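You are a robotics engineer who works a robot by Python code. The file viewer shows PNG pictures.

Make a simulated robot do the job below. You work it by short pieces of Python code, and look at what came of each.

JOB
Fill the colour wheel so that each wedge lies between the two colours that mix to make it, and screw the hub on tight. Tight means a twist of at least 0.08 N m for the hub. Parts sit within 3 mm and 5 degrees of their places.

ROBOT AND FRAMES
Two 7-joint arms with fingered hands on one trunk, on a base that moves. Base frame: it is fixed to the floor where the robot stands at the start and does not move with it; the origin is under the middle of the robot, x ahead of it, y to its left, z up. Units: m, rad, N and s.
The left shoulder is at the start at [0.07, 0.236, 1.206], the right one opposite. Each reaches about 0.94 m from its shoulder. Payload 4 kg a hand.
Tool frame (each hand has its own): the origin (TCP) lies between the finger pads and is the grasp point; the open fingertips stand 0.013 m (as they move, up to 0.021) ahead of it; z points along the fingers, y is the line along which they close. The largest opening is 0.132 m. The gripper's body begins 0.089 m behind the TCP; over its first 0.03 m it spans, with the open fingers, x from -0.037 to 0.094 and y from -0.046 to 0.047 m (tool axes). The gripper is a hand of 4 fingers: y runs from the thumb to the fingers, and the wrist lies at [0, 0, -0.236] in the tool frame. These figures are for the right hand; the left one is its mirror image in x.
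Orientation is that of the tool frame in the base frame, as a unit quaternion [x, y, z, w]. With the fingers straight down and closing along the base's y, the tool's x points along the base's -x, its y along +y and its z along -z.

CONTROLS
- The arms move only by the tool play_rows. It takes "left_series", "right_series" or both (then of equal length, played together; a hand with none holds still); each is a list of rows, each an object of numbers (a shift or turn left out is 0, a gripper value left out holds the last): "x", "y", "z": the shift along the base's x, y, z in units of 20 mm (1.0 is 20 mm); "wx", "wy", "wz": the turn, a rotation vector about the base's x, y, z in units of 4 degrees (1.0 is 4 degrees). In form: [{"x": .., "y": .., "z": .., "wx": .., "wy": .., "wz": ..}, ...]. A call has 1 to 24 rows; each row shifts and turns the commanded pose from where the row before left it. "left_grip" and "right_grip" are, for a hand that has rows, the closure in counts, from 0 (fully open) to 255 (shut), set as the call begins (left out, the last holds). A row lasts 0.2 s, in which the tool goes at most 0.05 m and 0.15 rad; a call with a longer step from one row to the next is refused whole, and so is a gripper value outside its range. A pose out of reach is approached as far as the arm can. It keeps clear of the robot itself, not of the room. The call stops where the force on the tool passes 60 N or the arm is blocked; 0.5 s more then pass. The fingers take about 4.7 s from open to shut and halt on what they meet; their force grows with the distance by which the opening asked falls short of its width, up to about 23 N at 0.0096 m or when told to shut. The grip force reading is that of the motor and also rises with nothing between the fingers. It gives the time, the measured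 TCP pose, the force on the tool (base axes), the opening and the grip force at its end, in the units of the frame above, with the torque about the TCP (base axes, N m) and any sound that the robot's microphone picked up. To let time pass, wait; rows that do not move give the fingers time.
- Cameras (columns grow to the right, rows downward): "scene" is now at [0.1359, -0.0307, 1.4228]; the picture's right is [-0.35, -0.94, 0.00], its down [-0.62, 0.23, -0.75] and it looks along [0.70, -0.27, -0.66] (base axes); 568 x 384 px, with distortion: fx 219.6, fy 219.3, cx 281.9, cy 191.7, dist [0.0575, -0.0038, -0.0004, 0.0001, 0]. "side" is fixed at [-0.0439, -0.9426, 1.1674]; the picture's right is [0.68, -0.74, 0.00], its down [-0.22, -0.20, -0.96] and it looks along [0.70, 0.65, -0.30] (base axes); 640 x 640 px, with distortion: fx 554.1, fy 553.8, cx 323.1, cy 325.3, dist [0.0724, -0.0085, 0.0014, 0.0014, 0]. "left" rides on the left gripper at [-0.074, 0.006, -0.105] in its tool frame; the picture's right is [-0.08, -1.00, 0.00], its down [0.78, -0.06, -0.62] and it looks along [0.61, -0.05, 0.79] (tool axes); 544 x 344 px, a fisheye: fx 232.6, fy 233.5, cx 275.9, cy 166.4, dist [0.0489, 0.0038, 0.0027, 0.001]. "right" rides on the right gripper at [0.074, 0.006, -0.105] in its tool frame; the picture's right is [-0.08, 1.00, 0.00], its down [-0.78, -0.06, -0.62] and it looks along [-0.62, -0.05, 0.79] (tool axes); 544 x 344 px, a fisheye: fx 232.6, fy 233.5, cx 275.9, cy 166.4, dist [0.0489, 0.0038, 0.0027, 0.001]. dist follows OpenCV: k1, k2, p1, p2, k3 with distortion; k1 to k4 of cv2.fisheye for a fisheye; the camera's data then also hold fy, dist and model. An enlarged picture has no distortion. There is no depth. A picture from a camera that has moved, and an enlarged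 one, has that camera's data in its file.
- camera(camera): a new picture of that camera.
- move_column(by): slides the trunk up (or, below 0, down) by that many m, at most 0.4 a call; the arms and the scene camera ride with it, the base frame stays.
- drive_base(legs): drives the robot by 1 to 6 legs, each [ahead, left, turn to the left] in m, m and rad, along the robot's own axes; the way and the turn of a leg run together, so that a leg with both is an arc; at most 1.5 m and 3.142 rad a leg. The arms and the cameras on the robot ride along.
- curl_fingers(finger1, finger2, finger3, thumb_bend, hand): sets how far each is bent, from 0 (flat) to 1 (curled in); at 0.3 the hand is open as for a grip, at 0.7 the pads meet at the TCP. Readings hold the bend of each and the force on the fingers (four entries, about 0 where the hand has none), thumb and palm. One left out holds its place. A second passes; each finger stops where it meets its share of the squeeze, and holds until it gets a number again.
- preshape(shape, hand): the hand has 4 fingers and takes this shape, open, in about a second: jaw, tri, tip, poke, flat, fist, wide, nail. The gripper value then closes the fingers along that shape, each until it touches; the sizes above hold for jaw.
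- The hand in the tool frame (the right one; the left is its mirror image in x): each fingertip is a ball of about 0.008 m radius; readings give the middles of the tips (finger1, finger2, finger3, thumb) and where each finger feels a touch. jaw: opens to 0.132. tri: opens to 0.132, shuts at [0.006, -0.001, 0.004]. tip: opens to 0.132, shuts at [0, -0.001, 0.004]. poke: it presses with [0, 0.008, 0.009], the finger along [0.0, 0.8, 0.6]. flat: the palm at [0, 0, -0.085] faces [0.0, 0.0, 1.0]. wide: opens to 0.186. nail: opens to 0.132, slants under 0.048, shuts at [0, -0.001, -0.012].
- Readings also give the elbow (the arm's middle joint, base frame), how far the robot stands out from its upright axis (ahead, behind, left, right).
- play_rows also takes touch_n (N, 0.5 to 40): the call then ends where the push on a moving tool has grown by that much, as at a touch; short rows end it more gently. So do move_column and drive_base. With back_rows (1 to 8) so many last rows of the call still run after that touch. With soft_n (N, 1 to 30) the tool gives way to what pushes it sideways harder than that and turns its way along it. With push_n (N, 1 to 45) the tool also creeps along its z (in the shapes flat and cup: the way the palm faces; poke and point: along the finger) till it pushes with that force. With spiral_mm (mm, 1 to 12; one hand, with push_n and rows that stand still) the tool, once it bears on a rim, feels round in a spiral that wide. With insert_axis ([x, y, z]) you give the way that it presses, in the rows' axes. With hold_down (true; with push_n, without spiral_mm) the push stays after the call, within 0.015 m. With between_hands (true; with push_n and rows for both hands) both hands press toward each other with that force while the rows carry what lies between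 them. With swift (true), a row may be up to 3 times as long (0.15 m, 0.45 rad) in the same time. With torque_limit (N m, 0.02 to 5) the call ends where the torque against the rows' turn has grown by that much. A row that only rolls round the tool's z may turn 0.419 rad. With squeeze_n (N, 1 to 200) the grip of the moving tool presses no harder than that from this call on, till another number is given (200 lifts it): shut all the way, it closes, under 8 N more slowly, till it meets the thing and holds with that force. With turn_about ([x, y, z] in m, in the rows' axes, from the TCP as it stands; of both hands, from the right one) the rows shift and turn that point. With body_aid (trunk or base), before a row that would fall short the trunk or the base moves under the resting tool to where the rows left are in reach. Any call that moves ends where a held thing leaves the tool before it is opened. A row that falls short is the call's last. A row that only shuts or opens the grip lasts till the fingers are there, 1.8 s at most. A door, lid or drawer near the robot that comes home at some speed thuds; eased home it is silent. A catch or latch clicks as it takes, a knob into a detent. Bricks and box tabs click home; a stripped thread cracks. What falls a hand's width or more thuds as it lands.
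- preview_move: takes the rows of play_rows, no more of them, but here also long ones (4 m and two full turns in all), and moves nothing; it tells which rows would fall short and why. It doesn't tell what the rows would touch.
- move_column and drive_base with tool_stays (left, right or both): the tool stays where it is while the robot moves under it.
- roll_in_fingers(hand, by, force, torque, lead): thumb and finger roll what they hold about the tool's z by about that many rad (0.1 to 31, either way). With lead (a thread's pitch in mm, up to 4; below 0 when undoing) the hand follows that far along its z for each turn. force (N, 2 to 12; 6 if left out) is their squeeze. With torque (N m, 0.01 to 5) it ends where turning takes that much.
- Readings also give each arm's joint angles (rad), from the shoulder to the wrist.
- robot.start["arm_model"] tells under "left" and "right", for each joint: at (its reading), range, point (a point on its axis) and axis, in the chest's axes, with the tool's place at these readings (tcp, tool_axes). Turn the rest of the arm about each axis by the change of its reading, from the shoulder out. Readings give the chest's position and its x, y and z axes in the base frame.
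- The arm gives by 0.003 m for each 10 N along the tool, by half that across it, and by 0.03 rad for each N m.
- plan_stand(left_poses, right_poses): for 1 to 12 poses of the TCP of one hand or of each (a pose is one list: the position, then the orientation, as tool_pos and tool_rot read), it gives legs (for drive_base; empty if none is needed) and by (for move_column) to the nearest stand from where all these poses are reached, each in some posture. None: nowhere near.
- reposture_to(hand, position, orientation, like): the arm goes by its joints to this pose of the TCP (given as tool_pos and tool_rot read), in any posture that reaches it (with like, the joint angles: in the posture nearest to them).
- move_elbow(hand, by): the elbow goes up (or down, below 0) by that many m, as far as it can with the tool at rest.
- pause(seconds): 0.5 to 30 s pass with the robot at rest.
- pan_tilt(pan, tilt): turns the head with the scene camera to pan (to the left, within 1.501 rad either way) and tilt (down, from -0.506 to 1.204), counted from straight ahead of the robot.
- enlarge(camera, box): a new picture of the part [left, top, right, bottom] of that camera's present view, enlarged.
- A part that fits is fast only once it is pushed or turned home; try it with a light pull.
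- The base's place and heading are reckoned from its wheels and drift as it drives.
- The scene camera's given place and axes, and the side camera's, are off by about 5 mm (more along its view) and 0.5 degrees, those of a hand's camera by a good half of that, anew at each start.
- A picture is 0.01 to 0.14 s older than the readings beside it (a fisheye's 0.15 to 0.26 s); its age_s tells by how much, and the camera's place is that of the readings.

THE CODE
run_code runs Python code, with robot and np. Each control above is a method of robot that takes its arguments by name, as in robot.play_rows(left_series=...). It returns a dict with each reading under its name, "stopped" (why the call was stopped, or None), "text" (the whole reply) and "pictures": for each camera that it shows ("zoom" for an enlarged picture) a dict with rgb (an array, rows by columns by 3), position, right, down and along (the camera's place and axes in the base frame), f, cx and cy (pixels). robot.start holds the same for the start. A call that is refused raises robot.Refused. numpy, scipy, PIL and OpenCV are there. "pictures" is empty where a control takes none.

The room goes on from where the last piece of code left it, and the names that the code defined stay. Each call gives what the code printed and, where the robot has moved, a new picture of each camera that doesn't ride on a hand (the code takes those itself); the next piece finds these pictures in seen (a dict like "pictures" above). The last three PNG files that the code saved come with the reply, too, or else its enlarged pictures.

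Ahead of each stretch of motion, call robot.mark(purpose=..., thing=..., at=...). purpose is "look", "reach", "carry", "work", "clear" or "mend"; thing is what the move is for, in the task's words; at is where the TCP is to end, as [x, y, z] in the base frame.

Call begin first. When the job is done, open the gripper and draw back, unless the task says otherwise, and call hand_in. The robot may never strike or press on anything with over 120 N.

Request:
begin()

```text
The code runs in /workdir/runs/start0.
clock: 0.0
left_tool_pos: [0.4498, 0.1829, 1.0241]
left_tool_rot: [0.0, 1.0, -0.001, -0.002]
left_wrist_force: [-1.1, 0.3, 0.2]
left_ft_torque: [0.01, 0.01, 0.02]
left_grip_width: 0.1317
left_finger_force: 0.0
left_shape: jaw
left_bend: [0.3, 0.3, 0.3, 0.3]
left_finger forces: [0.1, 0.0, 0.1, 0.0, 0.0, 0.0]
left_fingertips: [[-0.023, 0.0746, 0.0054], [0.0003, 0.0733, 0.005], [0.023, 0.0738, 0.005], [0.0004, -0.0762, 0.0043]]
left_joint angles: [2.129, 0.71, -1.829, 2.096, -1.461, 0.415, -1.787]
left_elbow: [0.3152, 0.4381, 1.3505]
right_tool_pos: [0.481, -0.2411, 1.0579]
right_tool_rot: [0.0, 1.0, -0.001, 0.0]
right_wrist_force: [-0.6, 0.1, -0.2]
right_ft_torque: [-0.02, -0.02, 0.04]
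right_grip_width: 0.1318
right_finger_force: 0.0
right_shape: jaw
right_bend: [0.3, 0.3, 0.3, 0.3]
right_finger forces: [0.0, 0.0, 0.1, 0.0, 0.0, 0.1]
right_fingertips: [[0.0232, 0.0734, 0.0046], [0.0002, 0.0745, 0.005], [-0.0229, 0.0748, 0.0056], [0.0003, -0.0747, 0.0028]]
right_joint angles: [-0.534, 2.555, 0.665, 2.011, -1.044, 0.646, 1.21]
right_elbow: [0.2429, -0.4123, 1.4521]
trunk travel left (down, up): [-0.686, 0.254]
robot x, y, heading: [0.0014, 0.0004, -0.001]
stands out: [0.55, 0.288, 0.512, 0.493]
chest position: [0.0024, 0.0005, 1.207]
chest axes: [[1.0, 0.0, -0.0032], [0.0, 1.0, 0.0], [0.0032, 0.0, 1.0]]
head pan, tilt: [-0.361, 0.719]
at 0 s; pictures: scene, side
```

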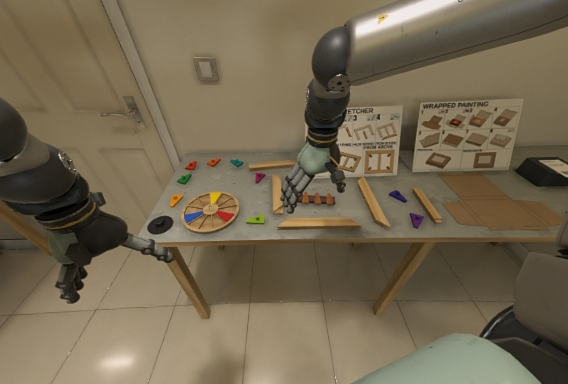

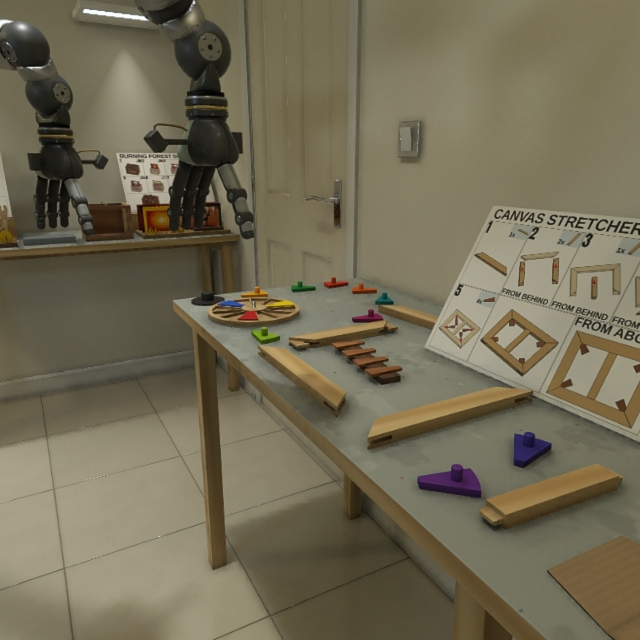

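```python
from PIL import Image
import cv2, json
print(robot.start.keys())
for k,p in robot.start['pictures'].items():
    print(k,{a:b for a,b in p.items() if a!='rgb'})
print(robot.start['arm_model'])
def save(p,name):
    Image.fromarray(np.asarray(p['rgb']).astype(np.uint8)).save(name)
z1=robot.enlarge(camera='scene',box=[140,145,290,245])['pictures']['zoom']
save(z1,'z1.png')
print({a:b for a,b in z1.items() if a!='rgb'},z1['rgb'].shape)
z2=robot.enlarge(camera='side',box=[180,250,400,370])['pictures']['zoom']
save(z2,'z2.png')
z3=robot.enlarge(camera='scene',box=[175,180,250,240])['pictures']['zoom']
save(z3,'z3.png')
```

```text
dict_keys(['stopped', 'text', 'clock', 'left_tool_pos', 'left_tool_rot', 'left_wrist_force', 'left_ft_torque', 'left_grip_width', 'left_finger_force', 'left_shape', 'left_bend', 'left_finger forces', 'left_fingertips', 'left_joint angles', 'left_elbow', 'right_tool_pos', 'right_tool_rot', 'right_wrist_force', 'right_ft_torque', 'right_grip_width', 'right_finger_force', 'right_shape', 'right_bend', 'right_finger forces', 'right_fingertips', 'right_joint angles', 'right_elbow', 'trunk travel left (down, up)', 'robot x, y, heading', 'stands out', 'chest position', 'chest axes', 'head pan, tilt', 'pictures', 'arm_model'])
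scene {'position': array([ 0.1359, -0.0307,  1.4228]), 'right': array([-0.3533, -0.9355,  0.0011]), 'down': array([-0.6192,  0.233 , -0.7498]), 'along': array([ 0.7012, -0.2656, -0.6616]), 'f': 219.6, 'cx': 281.9, 'cy': 191.7, 'fy': 219.3, 'dist': array([ 0.0575, -0.0038, -0.0004,  0.0001,  0.    ]), 'model': 'radial', 'age_s': 0.115}
right {'position': array([ 0.4055, -0.236 ,  1.1628]), 'right': array([ 0.0771,  0.997 , -0.0016]), 'down': array([ 0.7861, -0.0598,  0.6153]), 'along': array([ 0.6134, -0.0487, -0.7883]), 'f': 232.6, 'cx': 275.9, 'cy': 166.4, 'fy': 233.5, 'dist': array([0.0489, 0.0038, 0.0027, 0.001 ]), 'model': 'fisheye', 'age_s': 0.202}
left {'position': array([0.5247, 0.1883, 1.1308]), 'right': array([ 0.0787, -0.9969, -0.001 ]), 'down': array([-0.7853, -0.0626,  0.6159]), 'along': array([-0.6141, -0.0477, -0.7878]), 'f': 232.6, 'cx': 275.9, 'cy': 166.4, 'fy': 233.5, 'dist': array([0.0489, 0.0038, 0.0027, 0.001 ]), 'model': 'fisheye', 'age_s': 0.18}
side {'position': array([-0.0439, -0.9426,  1.1674]), 'right': array([ 0.6756, -0.7373,  0.    ]), 'down': array([-0.2183, -0.2001, -0.9551]), 'along': array([ 0.7042,  0.6453, -0.2962]), 'f': 554.1, 'cx': 323.1, 'cy': 325.3, 'fy': 553.8, 'dist': array([ 0.0724, -0.0085,  0.0014,  0.0014,  0.    ]), 'model': 'radial', 'age_s': 0.112}
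{'left': {'at': [2.12878, 0.71087, -1.82928, 2.09631, -1.46067, 0.41609, -1.78687], 'range': [[-1.15192, 2.96706], [-0.40143, 2.56563], [-2.56563, 2.56563], [0.03491, 2.51327], [-1.46608, 1.46608], [-2.00713, 2.00713], [-3.00197, 3.00197]], 'point': [[0.0661, 0.1623, 0.0005], [0.0661, 0.2356, 0.0005], [0.1329, 0.3036, 0.0425], [0.31, 0.4392, 0.1443], [0.4102, 0.1761, 0.1294], [0.4415, 0.1829, 0.0578], [0.4418, 0.1829, 0.0028]], 'axis': [[0.0, -1.0, 0.0], [-0.5322, 0.0, 0.8466], [-0.6416, -0.6525, -0.4033], [0.3733, 0.1937, -0.9073], [-0.8912, -0.1969, -0.4087], [-0.2152, 0.9766, -0.0013], [-0.0051, 0.0002, 1.0]], 'slides': [False, False, False, False, False, False, False], 'tcp': [0.4427, 0.1829, -0.1786], 'tool_axes': [[-1.0, -0.0008, -0.0051], [-0.0008, 1.0, -0.0002], [0.0051, -0.0002, -1.0]]}, 'right': {'at': [-0.5332, 2.55534, 0.66462, 2.01079, -1.04318, 0.64577, 1.20899], 'range': [[-1.15192, 2.96706], [-0.40143, 2.56563], [-2.56563, 2.56563], [0.03491, 2.51327], [-1.46608, 1.46608], [-2.00713, 2.00713], [-3.00197, 3.00197]], 'point': [[0.0661, -0.1622, 0.0005], [0.0661, -0.2355, 0.0005], [0.11, -0.2931, 0.0754], [0.2391, -0.4115, 0.2469], [0.4281, -0.2241, 0.1539], [0.4726, -0.2409, 0.0915], [0.4729, -0.241, 0.0365]], 'axis': [[0.0, -1.0, 0.0], [-0.8628, 0.0, 0.5055], [0.4211, -0.5532, 0.7188], [-0.312, 0.6558, 0.6875], [0.7438, -0.2817, 0.6062], [0.3537, 0.9354, 0.0007], [0.0054, -0.0013, -1.0]], 'slides': [False, False, False, False, False, False, False], 'tcp': [0.4739, -0.2412, -0.1448], 'tool_axes': [[-1.0, -0.0003, -0.0054], [-0.0003, 1.0, -0.0013], [0.0054, -0.0013, -1.0]]}}
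{'position': array([ 0.1359, -0.0307,  1.4228]), 'right': array([-0.3533, -0.9355,  0.0011]), 'down': array([-0.6192,  0.233 , -0.7498]), 'along': array([ 0.7012, -0.2656, -0.6616]), 'f': 842.7, 'cx': 534.7, 'cy': 178.7, 'age_s': 0.115} (383, 568, 3)
at 0 s; pictures: z1.png, z2.png, z3.png
```

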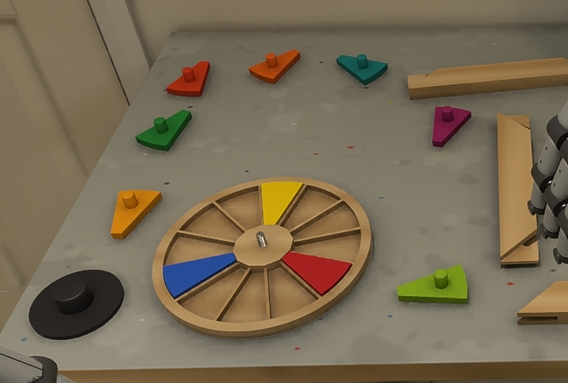

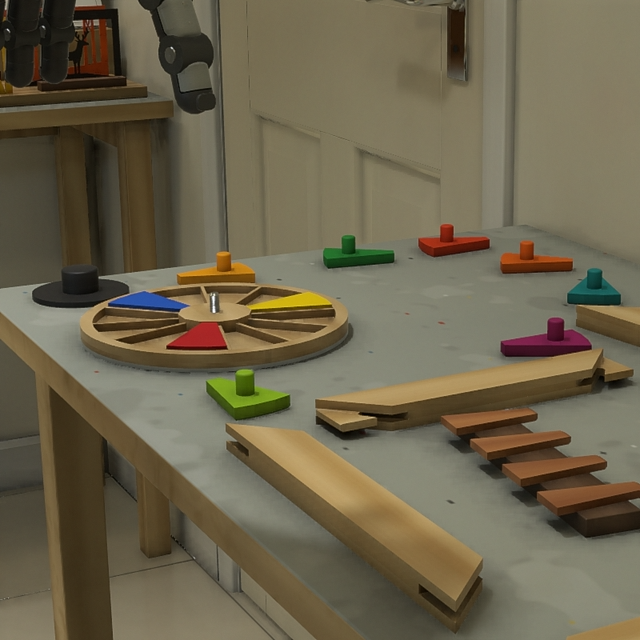

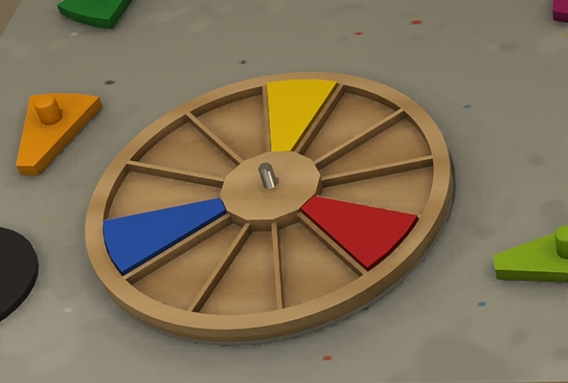

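```python
z4=robot.enlarge(camera='scene',box=[350,165,460,240])['pictures']['zoom']
save(z4,'z4.png')
pl=robot.camera(camera='left')['pictures']['left']; save(pl,'l.png')
pr=robot.camera(camera='right')['pictures']['right']; save(pr,'r.png')
```

```text
at 0 s; pictures: z4.png, l.png, r.png
```

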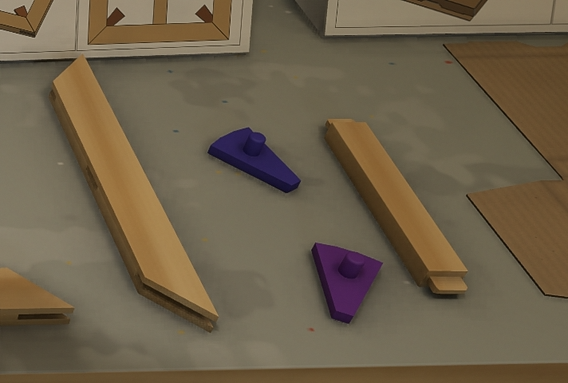

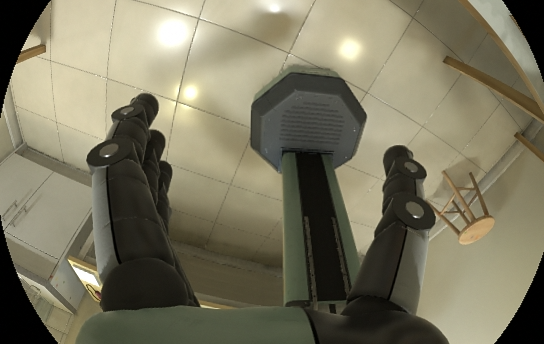

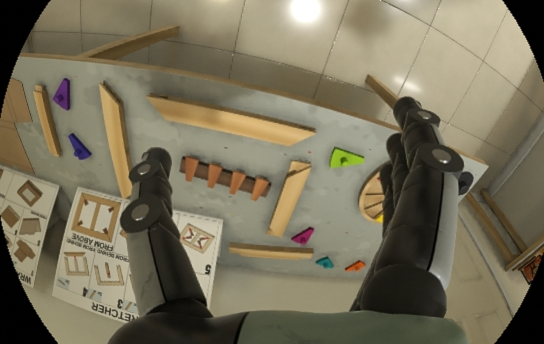

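```python
from scipy.spatial.transform import Rotation as Rot
def ray(p,u,v):
    fx=p['f']; fy=p.get('fy',fx)
    K=np.array([[fx,0,p['cx']],[0,fy,p['cy']],[0,0,1.]])
    pt=np.array([[[u,v]]],float)
    if p.get('model')=='fisheye':
        xy=cv2.fisheye.undistortPoints(pt,K,np.array(p['dist'],float))[0,0]
    elif p.get('dist') is not None:
        xy=cv2.undistortPoints(pt,K,np.array(p['dist'],float))[0,0]
    else:
        xy=np.array([(u-p['cx'])/fx,(v-p['cy'])/fy])
    d=xy[0]*np.array(p['right'])+xy[1]*np.array(p['down'])+np.array(p['along'])
    return np.array(p['position'],float),d/np.linalg.norm(d)
def proj(p,X):
    X=np.atleast_2d(np.array(X,float))-np.array(p['position'])
    c=np.stack([X@p['right'],X@p['down'],X@p['along']],1)
    fx=p['f']; fy=p.get('fy',fx)
    K=np.array([[fx,0,p['cx']],[0,fy,p['cy']],[0,0,1.]])
    if p.get('model')=='fisheye':
        return cv2.fisheye.projectPoints(c[None],np.zeros(3),np.zeros(3),K,np.array(p['dist'],float))[0][0]
    d=np.array(p['dist'],float) if p.get('dist') is not None else np.zeros(5)
    return cv2.projectPoints(c,np.zeros(3),np.zeros(3),K,d)[0][:,0]
def onz(p,u,v,z):
    o,d=ray(p,u,v); return o+d*(z-o[2])/d[2]
def tri(obs):
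    A=np.zeros((3,3));b=np.zeros(3);R=[]
    for p,u,v in obs:
        o,d=ray(p,u,v);M=np.eye(3)-np.outer(d,d);A+=M;b+=M@o;R.append((M,o))
    X=np.linalg.solve(A,b)
    return X,[round(float(np.linalg.norm(M@(X-o))),4) for M,o in R]
np.set_printoptions(precision=4,suppress=True)
prs={'screw':((261,234),(214,294)),'ro':((188,74),(447,227)),'o':((271,56),(527,243)),'bg':((361,58),(595,271)),'g':((160,121),(349,238)),'yo':((128,194),(223,254)),'yg':((441,273),(245,373)),'rv':((447,110),(556,321)),'hub':((70,288),(79,269))}
for k,(a,b) in prs.items():
    print(k,tri([(z1,*a),(z2,*b)]))
z5=robot.enlarge(camera='side',box=[400,400,570,520])['pictures']['zoom']; save(z5,'z5.png')
z6=robot.enlarge(camera='side',box=[185,265,305,345])['pictures']['zoom']; save(z6,'z6.png')
z7=robot.enlarge(camera='scene',box=[140,185,205,240])['pictures']['zoom']; save(z7,'z7.png')
```

```text
screw (array([0.7649, 0.0136, 0.8426]), [0.0025, 0.0025])
ro (array([1.0958, 0.0627, 0.833 ]), [0.0014, 0.0014])
o (array([ 1.0947, -0.0378,  0.8347]), [0.0004, 0.0004])
bg (array([ 1.055 , -0.1439,  0.8326]), [0.0004, 0.0004])
g (array([1.0013, 0.0989, 0.8346]), [0.0012, 0.0012])
yo (array([0.8792, 0.1347, 0.836 ]), [0.0026, 0.0026])
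yg (array([ 0.6635, -0.1367,  0.8328]), [0.0028, 0.0028])
rv (array([ 0.9103, -0.2145,  0.8322]), [0.0006, 0.0006])
hub (array([0.7618, 0.1865, 0.8354]), [0.0035, 0.0035])
at 0 s; pictures: z5.png, z6.png, z7.png
```

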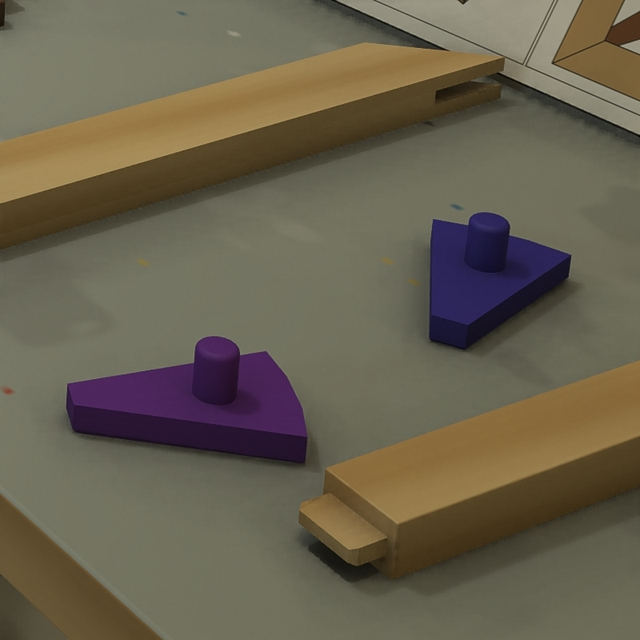

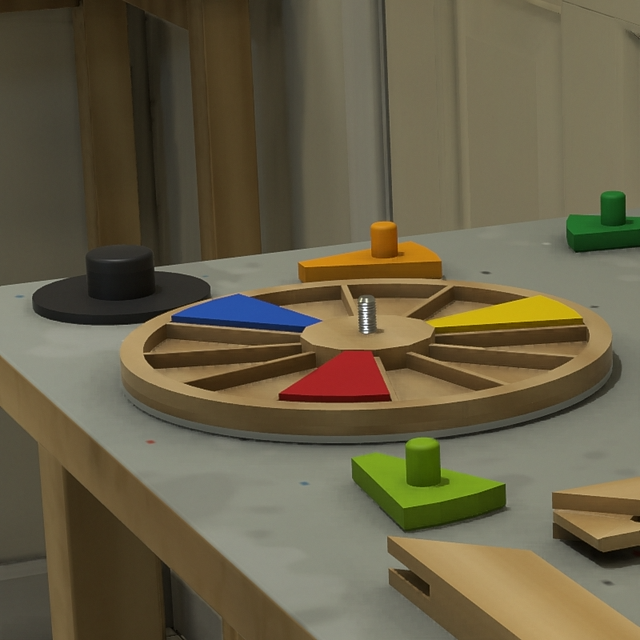

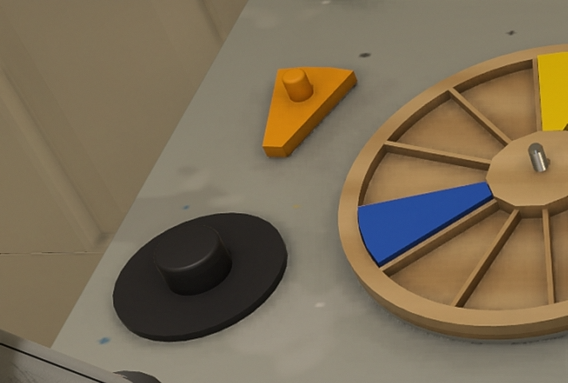

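```python
S0=robot.start['pictures']['scene']; D0=robot.start['pictures']['side']
print('v',tri([(z4,355,258),(z5,217,345)]))
print('bv',tri([(z4,257,138),(z5,489,220)]))
for uv in [(141,241),(177,153),(300,239),(500,238)]:
    print('edge',uv,onz(S0,*uv,0.806))
print('edge z4',onz(z4,0,369,.806),onz(z4,567,362,.806),'z1',onz(z1,100,368,.806),onz(z1,567,360,.806))
for uv in [(205,318),(378,314)]:
    print('leg',onz(S0,*uv,0))
print('leg side',onz(D0,219,567,0))
for uv in [(251,105),(290,68),(335,70),(366,115),(355,155),(283,153),(332,155)]:
    print('base',uv,onz(pl,*uv,0.25))
for uv in [(283,300),(365,295)]:
    o,d=ray(pl,*uv); print(o+d*(0-o[0])/d[0],o+d*(-0.1-o[0])/d[0])
P0={k:tri([(z1,*a),(z2,*b)])[0] for k,(a,b) in prs.items()}
P0['v']=tri([(z4,355,258),(z5,217,345)])[0]; P0['bv']=tri([(z4,257,138),(z5,489,220)])[0]
def zoom_at(cam,p,X,hw,hh=None):
    u,v=proj(p,X)[0]; H,W=p['rgb'].shape[:2]
    if hh is None: hh=hw*H/W
    u=np.clip(u,hw,W-hw); v=np.clip(v,hh,H-hh)
    return robot.enlarge(camera=cam,box=[int(u-hw),int(v-hh),int(u+hw),int(v+hh)])['pictures']['zoom']
Z0={}
for k,X in P0.items():
    Xc=X-[0,0,0.015]
    Z0[k]=[zoom_at('scene',S0,Xc,40),zoom_at('side',D0,Xc,54)]
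save(zoom_at('right',pr,P0['yg'],40),'a.png')
save(zoom_at('right',pr,P0['v']/2+P0['bv']/2,80),'b.png')
save(Z0['v'][1],'c.png')
```

```text
v (array([ 0.4703, -0.678 ,  0.8286]), [0.0014, 0.0014])
bv (array([ 0.5979, -0.7059,  0.829 ]), [0.0004, 0.0004])
edge (141, 241) [0.7225 0.2465 0.806 ]
edge (177, 153) [1.2672 0.1253 0.806 ]
edge (300, 239) [ 0.5399 -0.2499  0.806 ]
edge (500, 238) [ 0.3202 -0.8691  0.806 ]
edge z4 [ 0.4908 -0.4032  0.806 ] [ 0.361  -0.7643  0.806 ] z1 [0.6887 0.1693 0.806 ] [ 0.5515 -0.2191  0.806 ]
leg [0.7576 0.2129 0.    ]
leg [ 0.4207 -0.7467  0.    ]
leg side [0.7585 0.2079 0.    ]
base (251, 105) [0.1447 0.2607 0.25  ]
base (290, 68) [0.3089 0.1189 0.25  ]
base (335, 70) [ 0.3212 -0.0538  0.25  ]
base (366, 115) [ 0.148  -0.2299  0.25  ]
base (355, 155) [-0.0631 -0.2368  0.25  ]
base (283, 153) [-0.0815  0.1085  0.25  ]
base (332, 155) [-0.0733 -0.1229  0.25  ]
[0.     0.1311 0.9418] [-0.1     0.1201  0.9058]
[ 0.     -0.0681  0.9364] [-0.1    -0.1169  0.8993]
at 0 s; pictures: a.png, b.png, c.png
```

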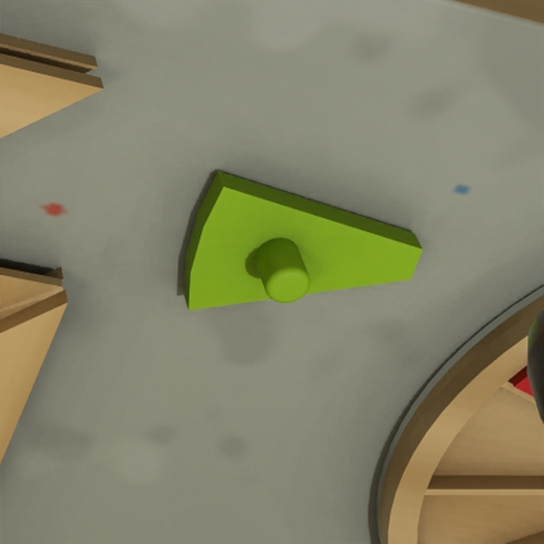

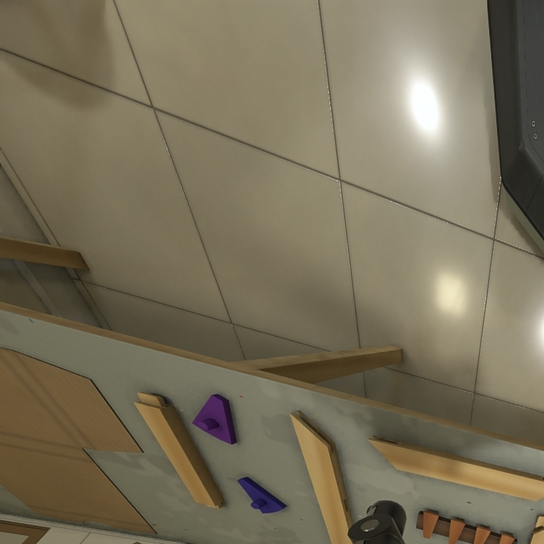

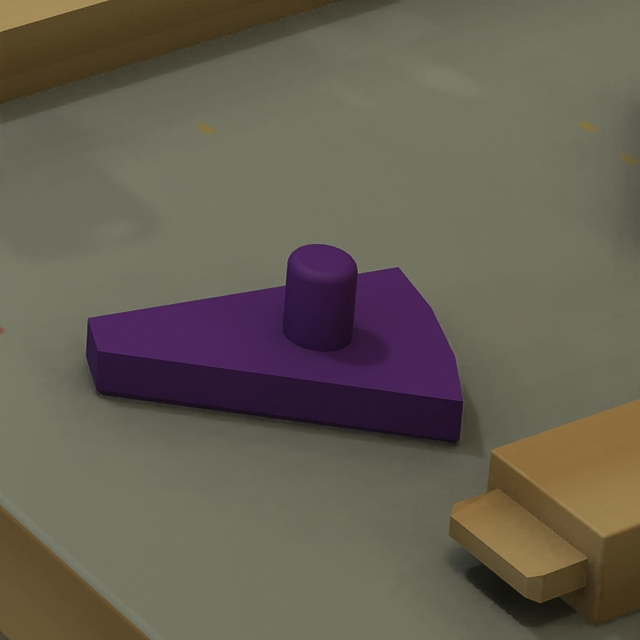

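```python
ZR_yg=zoom_at('right',pr,P0['yg'],40)
print('yg knob',tri([(ZR_yg,288,285),(z6,422,444),(z1,441,273)]))
print('yg tipA',tri([(ZR_yg,423,249),(z6,352,458),(z1,398,293)]))
print('yg outA',tri([(ZR_yg,223,186),(z6,407,507),(z1,468,297)]))
print('blue spot',tri([(ZR_yg,461,189),(z6,305,483),(z1,390,316)]))
zc=Z0['v'][1]
pts=np.array([onz(zc,u,v,0.8125) for u,v in [(88,319),(98,351),(462,401),(454,353),(431,308),(399,268)]])
print(pts)
ax=(pts[2]+pts[5])/2-(pts[0]+pts[1])/2; ax/=np.linalg.norm(ax); ay=np.cross([0,0,1],ax)
kb=onz(zc,318.5,329,0.8125)
print([(round((p-kb)@ax*1000,1),round((p-kb)@ay*1000,1)) for p in pts])
for h in [0.008,0.009,0.010]: print(h,proj(zc,pts[2]-[0,0,h]))
for h in [0.015,0.016,0.018]: print(h,proj(zc,kb+[0,0,h]))
print('knob dia',71/zc['f']*((kb-zc['position'])@zc['along']))
def ortho(p,c,z,half=0.15,res=0.0004):
    n=int(2*half/res); g=(np.arange(n)-n/2+.5)*res
    Y,X=np.meshgrid(-g,-g)   # up=+x, right=-y
    W=np.stack([c[0]+X.ravel(),c[1]+Y.ravel(),np.full(n*n,z)],1)
    uv=proj(p,W).reshape(n,n,2).astype(np.float32)
    return cv2.remap(np.asarray(p['rgb']).astype(np.uint8),uv[...,0],uv[...,1],cv2.INTER_CUBIC)
Image.fromarray(ortho(z3,[0.765,0.014],0.822,0.14,0.0004)).save('a.png')
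Image.fromarray(ortho(z1,[0.88,0.0],0.815,0.3,0.0007)).save('b.png')
```

```text
yg knob (array([ 0.6644, -0.1338,  0.8335]), [0.0043, 0.0036, 0.0041])
yg tipA (array([ 0.6658, -0.0916,  0.8192]), [0.0043, 0.0044, 0.0047])
yg outA (array([ 0.6401, -0.1515,  0.8183]), [0.0047, 0.0032, 0.0045])
blue spot (array([ 0.6516, -0.0796,  0.8091]), [0.0042, 0.0038, 0.0037])
[[ 0.4423 -0.6437  0.8125]
 [ 0.4343 -0.6512  0.8125]
 [ 0.4658 -0.71    0.8125]
 [ 0.4793 -0.7013  0.8125]
 [ 0.4905 -0.6906  0.8125]
 [ 0.4993 -0.679   0.8125]]
[(np.float64(-43.6), np.float64(4.1)), (np.float64(-43.6), np.float64(-6.9)), (np.float64(20.8), np.float64(-24.2)), (np.float64(23.7), np.float64(-8.5)), (np.float64(23.6), np.float64(7.0)), (np.float64(21.2), np.float64(21.4))]
0.008 [[458.3788 438.4573]]
0.009 [[457.9318 443.1103]]
0.01 [[457.4853 447.7589]]
0.015 [[324.0229 260.2464]]
0.016 [[324.396  255.6234]]
0.018 [[325.1433 246.3645]]
knob dia 0.013621208056518404
at 0 s; pictures: a.png, b.png
```

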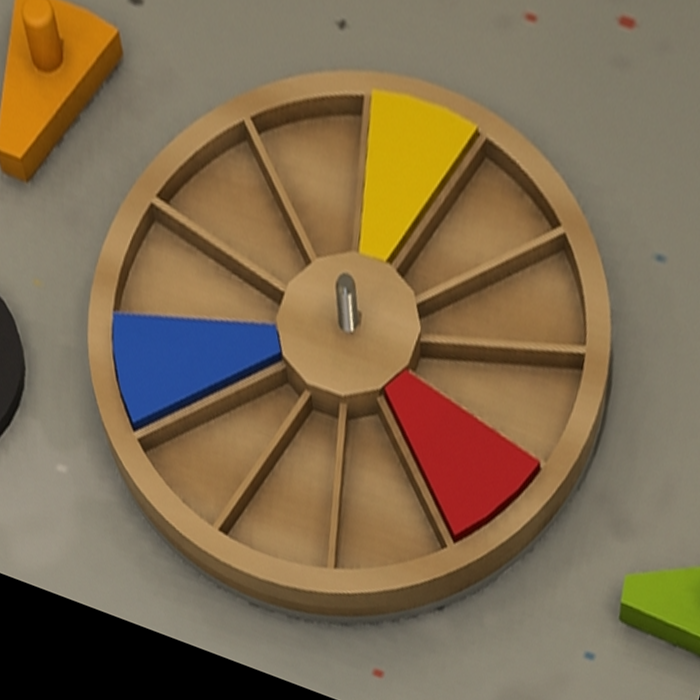

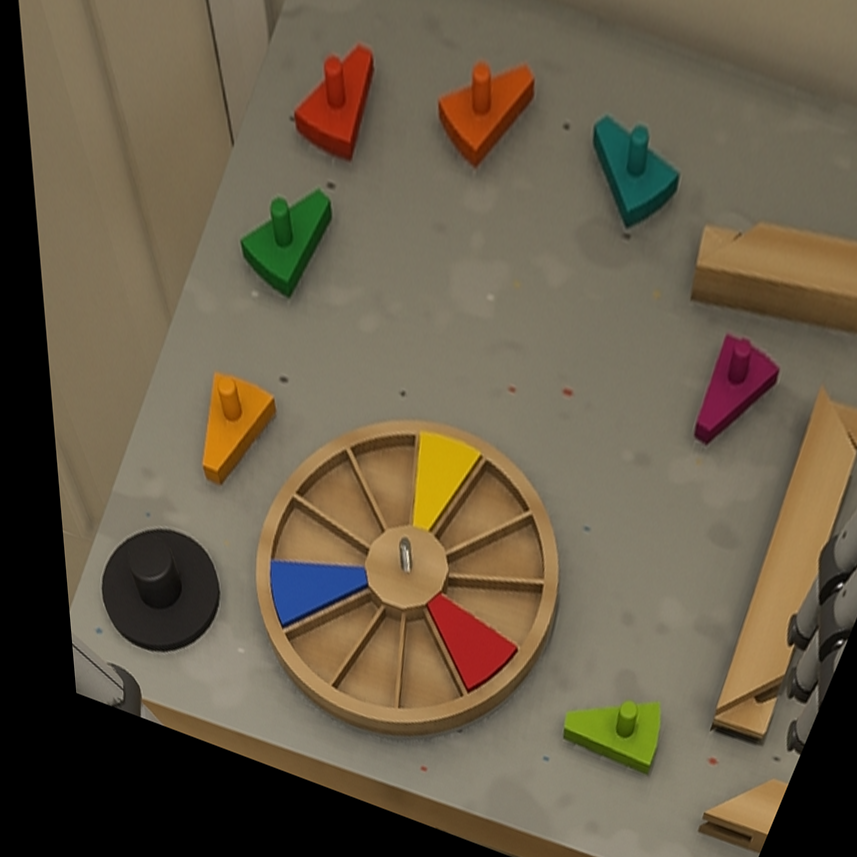

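```python
from scipy.optimize import least_squares
AM=robot.start['arm_model']
def fk(hand,q,allp=False):
    m=AM[hand]; R=np.eye(3); t=np.zeros(3); P=[]
    for i in range(7):
        a=np.array(m['axis'][i]);a=a/np.linalg.norm(a);p=np.array(m['point'][i])
        P.append(R@p+t)
        Ri=Rot.from_rotvec(a*(q[i]-m['at'][i])).as_matrix()
        t=R@(p-Ri@p)+t; R=R@Ri
    T=R@np.array(m['tcp'])+t; A=R@np.array(m['tool_axes']).T
    return (T,A,P) if allp else (T,A)
for e in [0.035,0.2,0.4,0.6,0.8,1.0,1.5,2.0,2.3,2.5]:
    q=list(AM['right']['at']);q[3]=e
    T,A,P=fk('right',q,True); print(e,np.linalg.norm(P[5]-P[1]),np.linalg.norm(T-P[5]))
def Rdown(yaw):  # yaw: turn about base z from the start orientation (tool y along +y)
    return Rot.from_euler('z',yaw,degrees=True)*Rot.from_quat([0,1,0,0])
def pose(p,yaw): return list(map(float,p))+list(map(float,Rdown(yaw).as_quat()))
W0=np.array([0.772,0.014,0.83])
L=[pose(P0[k],160) for k in ['ro','o','bg','g','yo','hub']]+[pose(W0+[0,-.07,0],160),pose(W0+[0,.07,0.06],160)]
Rr=[pose(P0[k],-20) for k in ['v','bv','yg','rv']]+[pose(W0+[0.07,0.014,0],-20),pose(W0+[-.05,.05,0.06],-20)]
r=robot.plan_stand(left_poses=L,right_poses=Rr); print(r['text'][:600])
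print([onz(z5,u,v,0.8125) for u,v in [(430,317),(467,323),(571,255),(433,220)]])
```

```text
0.035 0.6714248424006014 0.23630376636862988
0.2 0.6733614801613671 0.2363037663686298
0.4 0.6696417672409156 0.23630376636862985
0.6 0.6593122193237655 0.23630376636862982
0.8 0.6424799399007914 0.23630376636862988
1.0 0.6193200107859181 0.2363037663686298
1.5 0.5354887765014182 0.23630376636862985
2.0 0.419400400169568 0.23630376636862988
2.3 0.3376290966964585 0.2363037663686299
2.5 0.27954068594633397 0.23630376636862988
legs: [[0.6, -0.075, 0.0], [0.0, 0.0, -0.262]]
by: 0.2
[array([ 0.5529, -0.7074,  0.8125]), array([ 0.5574, -0.7176,  0.8125]), array([ 0.623 , -0.725 ,  0.8125]), array([ 0.6151, -0.6801,  0.8125])]
at 0 s; pictures: scene, side
```

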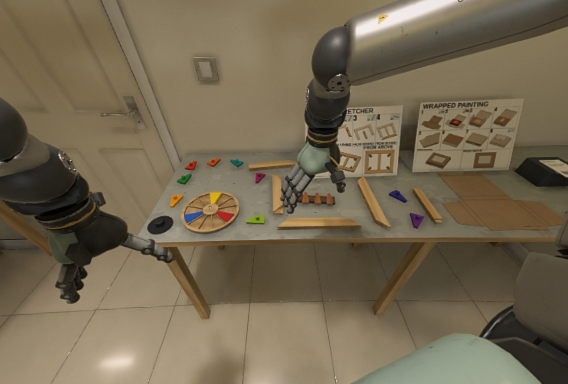

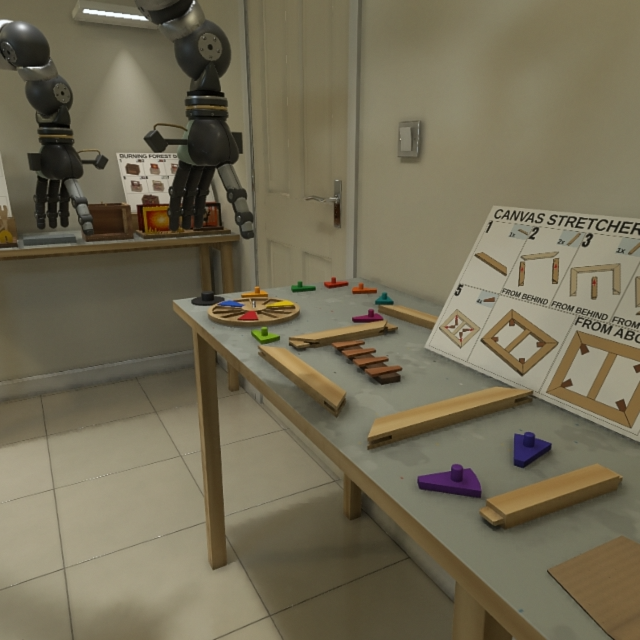

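```python
hd=-0.346; na=np.array([np.cos(hd),np.sin(hd),0]); nb=np.array([-np.sin(hd),np.cos(hd),0])
ab=lambda X:(round(float(X@na),3),round(float(X@nb),3),round(float(X[2]),3))
print('sign BL',ab(onz(D0,425,347,.805)),'BR',ab(onz(S0,397,177,.805)))
X,e=tri([(D0,493,206),(S0,306,107)]); print('TL',ab(X),e)
def ik(hand,p,yaw,chest,heading,q0=None):
    Rc=Rot.from_euler('z',heading).as_matrix()
    pt=Rc.T@(np.array(p)-chest); Rt=Rc.T@Rdown(yaw).as_matrix()
    m=AM[hand]; lo,hi=np.array(m['range']).T; qa=np.array(m['at'])
    def f(q):
        T,A=fk(hand,q)
        return np.r_[(T-pt)*100,Rot.from_matrix(A@Rt.T).as_rotvec()*30,0.02*(q-qa)[:6],0.03*((q-(lo+hi)/2)/((hi-lo)/2))[:6]**5]
    q=qa.copy(); q[6]=0; q=np.clip(q,lo+.05,hi-.05)
    s=least_squares(f,q,bounds=(lo+.03,hi-.03)); return s.x,np.linalg.norm(s.fun[:6])/100
TH0={'ro':152,'o':127,'bg':215,'g':138,'yo':-22,'yg':-98,'rv':-33,'v':-47,'bv':9}
IDX={'yg':1,'g':2,'bg':3,'bv':5,'v':6,'rv':7,'ro':9,'o':10,'yo':11}
chest=0.375*na+0.10*nb+[0,0,1.207+0.05]
for hand,ks in [('left',['ro','o','bg','g','yo','hub']),('right',['yg','rv','v','bv','hub'])]:
    for k in ks:
        y=120 if hand=='left' else 50
        q,e=ik(hand,P0[k],y,chest,hd)
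        th=np.radians(-19+30*IDX.get(k,0)); s=W0+(0.072 if k!='hub' else 0)*np.array([np.cos(th),np.sin(th),0])+[0,0,0.04]
        q2,e2=ik(hand,s,y,chest,hd)
        print(hand,k,q.round(2),round(e,3),q2.round(2),round(e2,3))
```

```text
sign BL (0.931, -0.086, 0.805) BR (0.932, -0.517, 0.805)
TL (1.064, -0.097, 1.073) [0.0034, 0.0034]
left ro [ 1.59  0.56 -2.07  1.05 -1.15  0.25 -0.16] 0.0 [ 1.75  0.43 -2.05  2.26 -1.15 -0.13  1.07] 0.0
left o [ 1.57  0.3  -2.11  0.86 -1.15  0.34 -0.06] 0.0 [ 1.75  0.47 -2.06  2.17 -1.15 -0.08  0.94] 0.0
left bg [ 1.56  0.07 -2.14  0.77 -1.14  0.39  0.09] 0.0 [ 1.76  0.95 -2.11  2.36 -1.22 -0.19  0.64] 0.0
left g [ 1.65  0.84 -2.05  1.59 -1.15  0.04  0.04] 0.0 [ 1.77  0.89 -2.1   2.25 -1.2  -0.13  0.6 ] 0.0
left yo [ 1.66  1.1  -2.07  2.07 -1.18 -0.16  0.23] 0.0 [ 1.75  0.55 -2.06  2.11 -1.15 -0.06  0.81] 0.0
left hub [ 1.57  1.38 -2.06  2.43 -1.23 -0.36  0.28] 0.0 [ 1.75  0.68 -2.09  2.34 -1.18 -0.17  0.88] 0.0
right yg [-1.12  2.54  0.79  2.48 -0.69 -0.14  0.42] 0.146 [-1.12  2.54  1.01  2.31 -0.62  0.02  0.43] 0.288
right rv [-1.12  2.54  0.8   2.03 -0.65  0.07  0.13] 0.185 [-1.12  2.54  1.    2.48 -0.68 -0.03  0.55] 0.232
right v [-0.38  2.04 -0.6   1.9  -0.51  0.15 -0.86] 0.0 [-1.12  2.54  1.02  2.48 -0.65 -0.01  0.56] 0.26
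right bv [-0.9   2.06  0.11  1.61 -0.72  0.26 -0.8 ] 0.0 [-1.12  2.54  1.04  2.48 -0.63 -0.02  0.57] 0.286
right hub [-1.12  2.54  1.02  2.47 -0.52 -0.03  0.55] 0.396 [-1.12  2.54  1.01  2.4  -0.65 -0.    0.49] 0.257
at 0 s; pictures: none, as the robot has not moved
```

```python
def ik(hand,p,yaw,chest,heading,q0):
    Rc=Rot.from_euler('z',heading).as_matrix()
    pt=Rc.T@(np.array(p)-chest); Rt=Rc.T@Rdown(yaw).as_matrix()
    m=AM[hand]; lo,hi=np.array(m['range']).T; qa=np.array(q0,float)
    def f(q):
        T,A=fk(hand,q)
        return np.r_[(T-pt)*100,Rot.from_matrix(A@Rt.T).as_rotvec()*30,0.02*(q-qa)[:6],0.03*((q-(lo+hi)/2)/((hi-lo)/2))[:6]**5]
    q=np.clip(qa,lo+.05,hi-.05)
    s=least_squares(f,q,bounds=(lo+.03,hi-.03)); return s.x,np.linalg.norm(s.fun[:6])/100
for k in ['yg','rv','v','bv','hub']:
    y=-20; q0=[1.6,0.5,2.05,1.5,1.15,0,0]
    q,e=ik('right',P0[k],y,chest,hd,q0)
    th=np.radians(-19+30*IDX.get(k,0)); s=W0+(0.072 if k!='hub' else 0)*np.array([np.cos(th),np.sin(th),0])+[0,0,0.0]
    q2,e2=ik('right',s,y+90,chest,hd,q0)
    print(k,q.round(2),round(e,3),fk('right',q,True)[2][3].round(2),q2.round(2),round(e2,3),fk('right',q2,True)[2][3].round(2))
q,e=ik('right',robot.start['right_tool_pos'],0,np.array(robot.start['chest position']),0,q0);print(q,e)
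```

```text
yg [ 1.71 -0.37  2.54  2.48  1.35 -0.5   1.05] 0.206 [ 0.4  -0.13  0.02] [ 1.23 -0.37  2.54  0.06  1.43  0.71  1.75] 0.2 [ 0.37 -0.13 -0.13]
rv [ 1.41 -0.37  2.54  0.29  1.17  0.91  2.97] 0.077 [ 0.39 -0.13 -0.08] [ 1.71 -0.37  2.54  2.48  1.44 -0.4  -0.54] 0.314 [ 0.4  -0.13  0.02]
v [ 1.68  0.26  2.04  1.85  1.06 -0.03  1.07] 0.0 [ 0.39 -0.35  0.02] [ 1.71 -0.37  2.54  2.48  1.44 -0.36 -0.53] 0.344 [ 0.4  -0.13  0.02]
bv [1.65 0.13 2.05 1.55 1.08 0.09 1.45] 0.0 [ 0.41 -0.31  0.01] [ 1.75 -0.37  2.54  2.48  1.44 -0.33 -0.51] 0.375 [ 0.4  -0.13  0.03]
hub [ 1.8  -0.37  2.54  2.48  1.44 -0.22  1.12] 0.484 [ 0.39 -0.13  0.05] [ 1.16 -0.37  2.54  0.06  1.44  0.75  1.76] 0.218 [ 0.36 -0.13 -0.15]
[ 2.6032 -0.3714  2.5356  1.9395  0.9214  0.7312  1.8379] 0.0319596353574001
at 0 s; pictures: none, as the robot has not moved
```

```python
for k in ['yg','rv','v','bv','hub']:
    y=-20; q0=[1.6,0.5,-2.05,1.5,-1.15,0,0]
    q,e=ik('right',P0[k],y,chest,hd,q0)
    th=np.radians(-19+30*IDX.get(k,0)); s=W0+(0.072 if k!='hub' else 0)*np.array([np.cos(th),np.sin(th),0])+[0,0,0.0]
    q2,e2=ik('right',s,y+90,chest,hd,q0)
    print(k,q.round(2),round(e,3),fk('right',q,True)[2][3].round(2),q2.round(2),round(e2,3),fk('right',q2,True)[2][3].round(2))
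rng=np.random.default_rng(0); lo,hi=np.array(AM['right']['range']).T
for X,y in [(P0['yg'],-8),(W0+[.07,.014,0],101)]:
    sol=[]
    for i in range(25):
        q,e=ik('right',X,y,chest,hd,rng.uniform(lo,hi))
        if e<0.002: sol.append(q)
    for q in sorted(sol,key=lambda q:q[0]): print(q.round(2),fk('right',q,True)[2][3].round(2))
    print()
```

```text
yg [ 1.64  0.06 -2.04  2.15 -1.13 -0.19  2.04] 0.0 [ 0.41 -0.23  0.01] [ 1.32 -0.37 -1.66  1.1  -1.44 -0.2  -0.11] 0.011 [ 0.37 -0.08 -0.08]
rv [ 1.6   0.03 -2.02  1.25 -1.15  0.17  1.25] 0.0 [ 0.41 -0.22 -0.  ] [ 1.56 -0.3  -1.93  1.76 -1.22 -0.07  0.48] 0.0 [ 0.39 -0.1  -0.01]
v [ 1.4   1.73 -1.81  1.84 -1.17 -0.08  0.09] 0.0 [ 0.04 -0.58 -0.  ] [ 1.43 -0.37 -1.84  1.62 -1.36 -0.14  0.42] 0.0 [ 0.37 -0.08 -0.05]
bv [ 1.58  1.37 -1.97  1.53 -1.19  0.02  0.17] 0.0 [ 0.16 -0.57 -0.01] [ 1.31 -0.37 -1.74  1.49 -1.44 -0.23  0.3 ] 0.016 [ 0.37 -0.08 -0.08]
hub [ 1.07 -0.37 -1.54  1.36 -1.42 -0.49  1.63] 0.096 [ 0.34 -0.08 -0.15] [ 1.54 -0.35 -1.92  1.47 -1.23  0.    0.26] 0.0 [ 0.38 -0.09 -0.02]
[ 1.58  0.09 -1.98  2.15 -1.21 -0.21  1.81] [ 0.41 -0.24 -0.01]
[ 1.59  0.08 -1.99  2.15 -1.2  -0.21  1.81] [ 0.41 -0.24 -0.01]
[ 1.63  0.06 -2.03  2.15 -1.15 -0.19  1.83] [ 0.41 -0.23  0.01]
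[ 1.85 -0.08 -2.23  2.17 -0.85 -0.12  1.9 ] [ 0.4  -0.18  0.08]
at 0 s; pictures: none, as the robot has not moved
```

```python
def slot0(k):
    th=np.radians(-19+30*IDX[k]); return W0+0.072*np.array([np.cos(th),np.sin(th),0])
def prev(stand,seq,dz=0):
    B=stand[0]*na+stand[1]*nb; Rc=Rot.from_euler('z',hd).as_matrix()
    p=np.array(robot.start['left_tool_pos']); y=0; rows=[]
    for X,yaw in seq:
        q=Rc.T@(np.array(X)-B)-[0,0,dz]; yy=yaw-np.degrees(hd)
        n=1 if abs(yy-y)<170 else 2
        for i in range(n):
            d=(q-p)/0.02/n; rows.append(dict(x=float(d[0]),y=float(d[1]),z=float(d[2]),wz=float((yy-y)/4/n)))
        p=q;y=yy
    r=robot.preview_move(left_series=rows); print(len(rows),r['text'][:900]); return r
up=np.array([0,0,0.05]); dn=np.array([0,0,-0.005])
def pp(k,y0,y1): return [(P0[k]+up,y0),(P0[k]+dn,y0),(P0[k]+up,y0),(slot0(k)+up,y1),(slot0(k),y1)]
r=prev((0.31,-0.38),pp('v',43,251)+pp('bv',99,221),0.06)
print(r.keys())
r=prev((0.31,-0.38),pp('v',200,48)+pp('bv',99,221),0.06)
r=prev((0.31,-0.38),pp('rv',237,101)+pp('yg',172,281),0.06)
r=prev((0.38,0.015),pp('g',228,131)+pp('bg',125,-19)+pp('o',37,191),0.06)
r=prev((0.38,0.015),pp('ro',62,161)+pp('yo',68,41)+[(P0['hub']+up,100),(P0['hub']+dn,100),(P0['hub']+up,100),(W0+up,200),(W0,0)],0.06)
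print('stool',ab(onz(pl,475,232,0.5)),ab(onz(pl,443,172,0)),ab(onz(pl,428,200,0)))
```

```text
11 every row is in reach
left fingertips at the last pose, as now bent (base frame): [[0.4, 0.634, 0.766], [0.412, 0.654, 0.766], [0.423, 0.674, 0.766], [0.281, 0.727, 0.767]]
dict_keys(['stopped', 'text', 'every row is in reach', 'left fingertips at the last pose, as now bent (base frame)', 'pictures'])
11 every row is in reach
left fingertips at the last pose, as now bent (base frame): [[0.401, 0.634, 0.766], [0.412, 0.654, 0.766], [0.423, 0.674, 0.766], [0.281, 0.727, 0.767]]
11 every row is in reach
left fingertips at the last pose, as now bent (base frame): [[0.547, 0.71, 0.766], [0.535, 0.73, 0.766], [0.524, 0.749, 0.766], [0.407, 0.653, 0.767]]
16 every row is in reach
left fingertips at the last pose, as now bent (base frame): [[0.395, 0.123, 0.766], [0.415, 0.135, 0.766], [0.434, 0.146, 0.766], [0.338, 0.263, 0.767]]
16 every row is in reach
left fingertips at the last pose, as now bent (base frame): [[0.337, 0.337, 0.766], [0.315, 0.33, 0.766], [0.293, 0.322, 0.766], [0.366, 0.188, 0.767]]
stool (0.022, -1.202, 0.5) (0.087, -1.156, 0.0) (-0.181, -1.276, 0.0)
at 0 s; pictures: scene, side
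```

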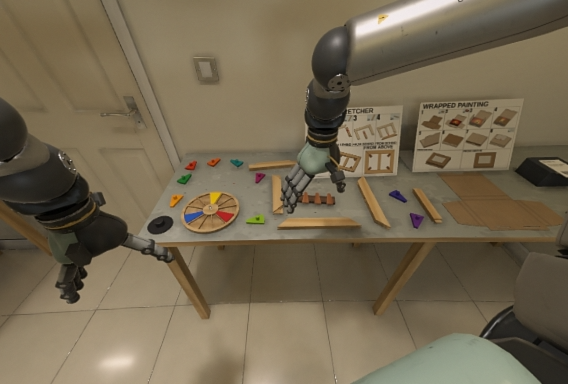

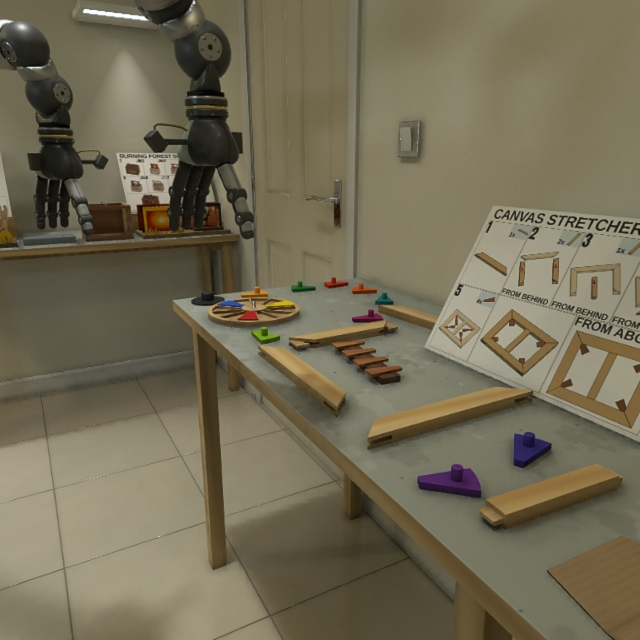

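```python
robot.mark(purpose='reach',thing='violet wedge',at=[0.470,-0.678,0.875])
r=robot.drive_base(legs=[[0.2414,-0.4297,-0.346]])
print(r['text'])
```

```text
clock: 3.4
left_tool_pos: [0.6515, -0.4438, 1.0243]
left_tool_rot: [0.171, 0.985, 0.001, -0.002]
left_wrist_force: [0.1, 0.3, -0.5]
left_ft_torque: [0.01, 0.0, 0.0]
left_grip_width: 0.1317
left_finger_force: 0.1
left_shape: jaw
left_bend: [0.3, 0.3, 0.3, 0.3]
left_finger forces: [0.1, 0.0, 0.1, 0.0, 0.0, 0.0]
left_fingertips: [[-0.023, 0.0746, 0.0054], [0.0003, 0.0733, 0.005], [0.023, 0.0738, 0.005], [0.0004, -0.0762, 0.0043]]
left_joint angles: [2.128, 0.71, -1.829, 2.094, -1.461, 0.417, -1.789]
left_elbow: [0.6134, -0.1553, 1.3496]
right_tool_pos: [0.5382, -0.855, 1.0582]
right_tool_rot: [0.171, 0.985, 0.0, -0.002]
right_wrist_force: [0.7, -0.1, 0.1]
right_ft_torque: [0.04, -0.03, -0.03]
right_grip_width: 0.1318
right_finger_force: 0.1
right_shape: jaw
right_bend: [0.3, 0.3, 0.3, 0.3]
right_finger forces: [0.1, 0.0, 0.0, 0.0, 0.1, 0.0]
right_fingertips: [[0.0232, 0.0734, 0.0046], [0.0002, 0.0745, 0.005], [-0.0229, 0.0748, 0.0056], [0.0003, -0.0747, 0.0028]]
right_joint angles: [-0.534, 2.555, 0.663, 2.009, -1.044, 0.646, 1.208]
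right_elbow: [0.2549, -0.9342, 1.453]
trunk travel left (down, up): [-0.686, 0.254]
robot x, y, heading: [0.1675, -0.46, -0.343]
stands out: [0.551, 0.288, 0.511, 0.493]
chest position: [0.1708, -0.4669, 1.2052]
chest axes: [[0.9415, -0.3371, -0.0037], [0.3371, 0.9415, 0.0007], [0.0032, -0.0019, 1.0]]
head pan, tilt: [-0.361, 0.719]
at 3 s; pictures: scene, side
```

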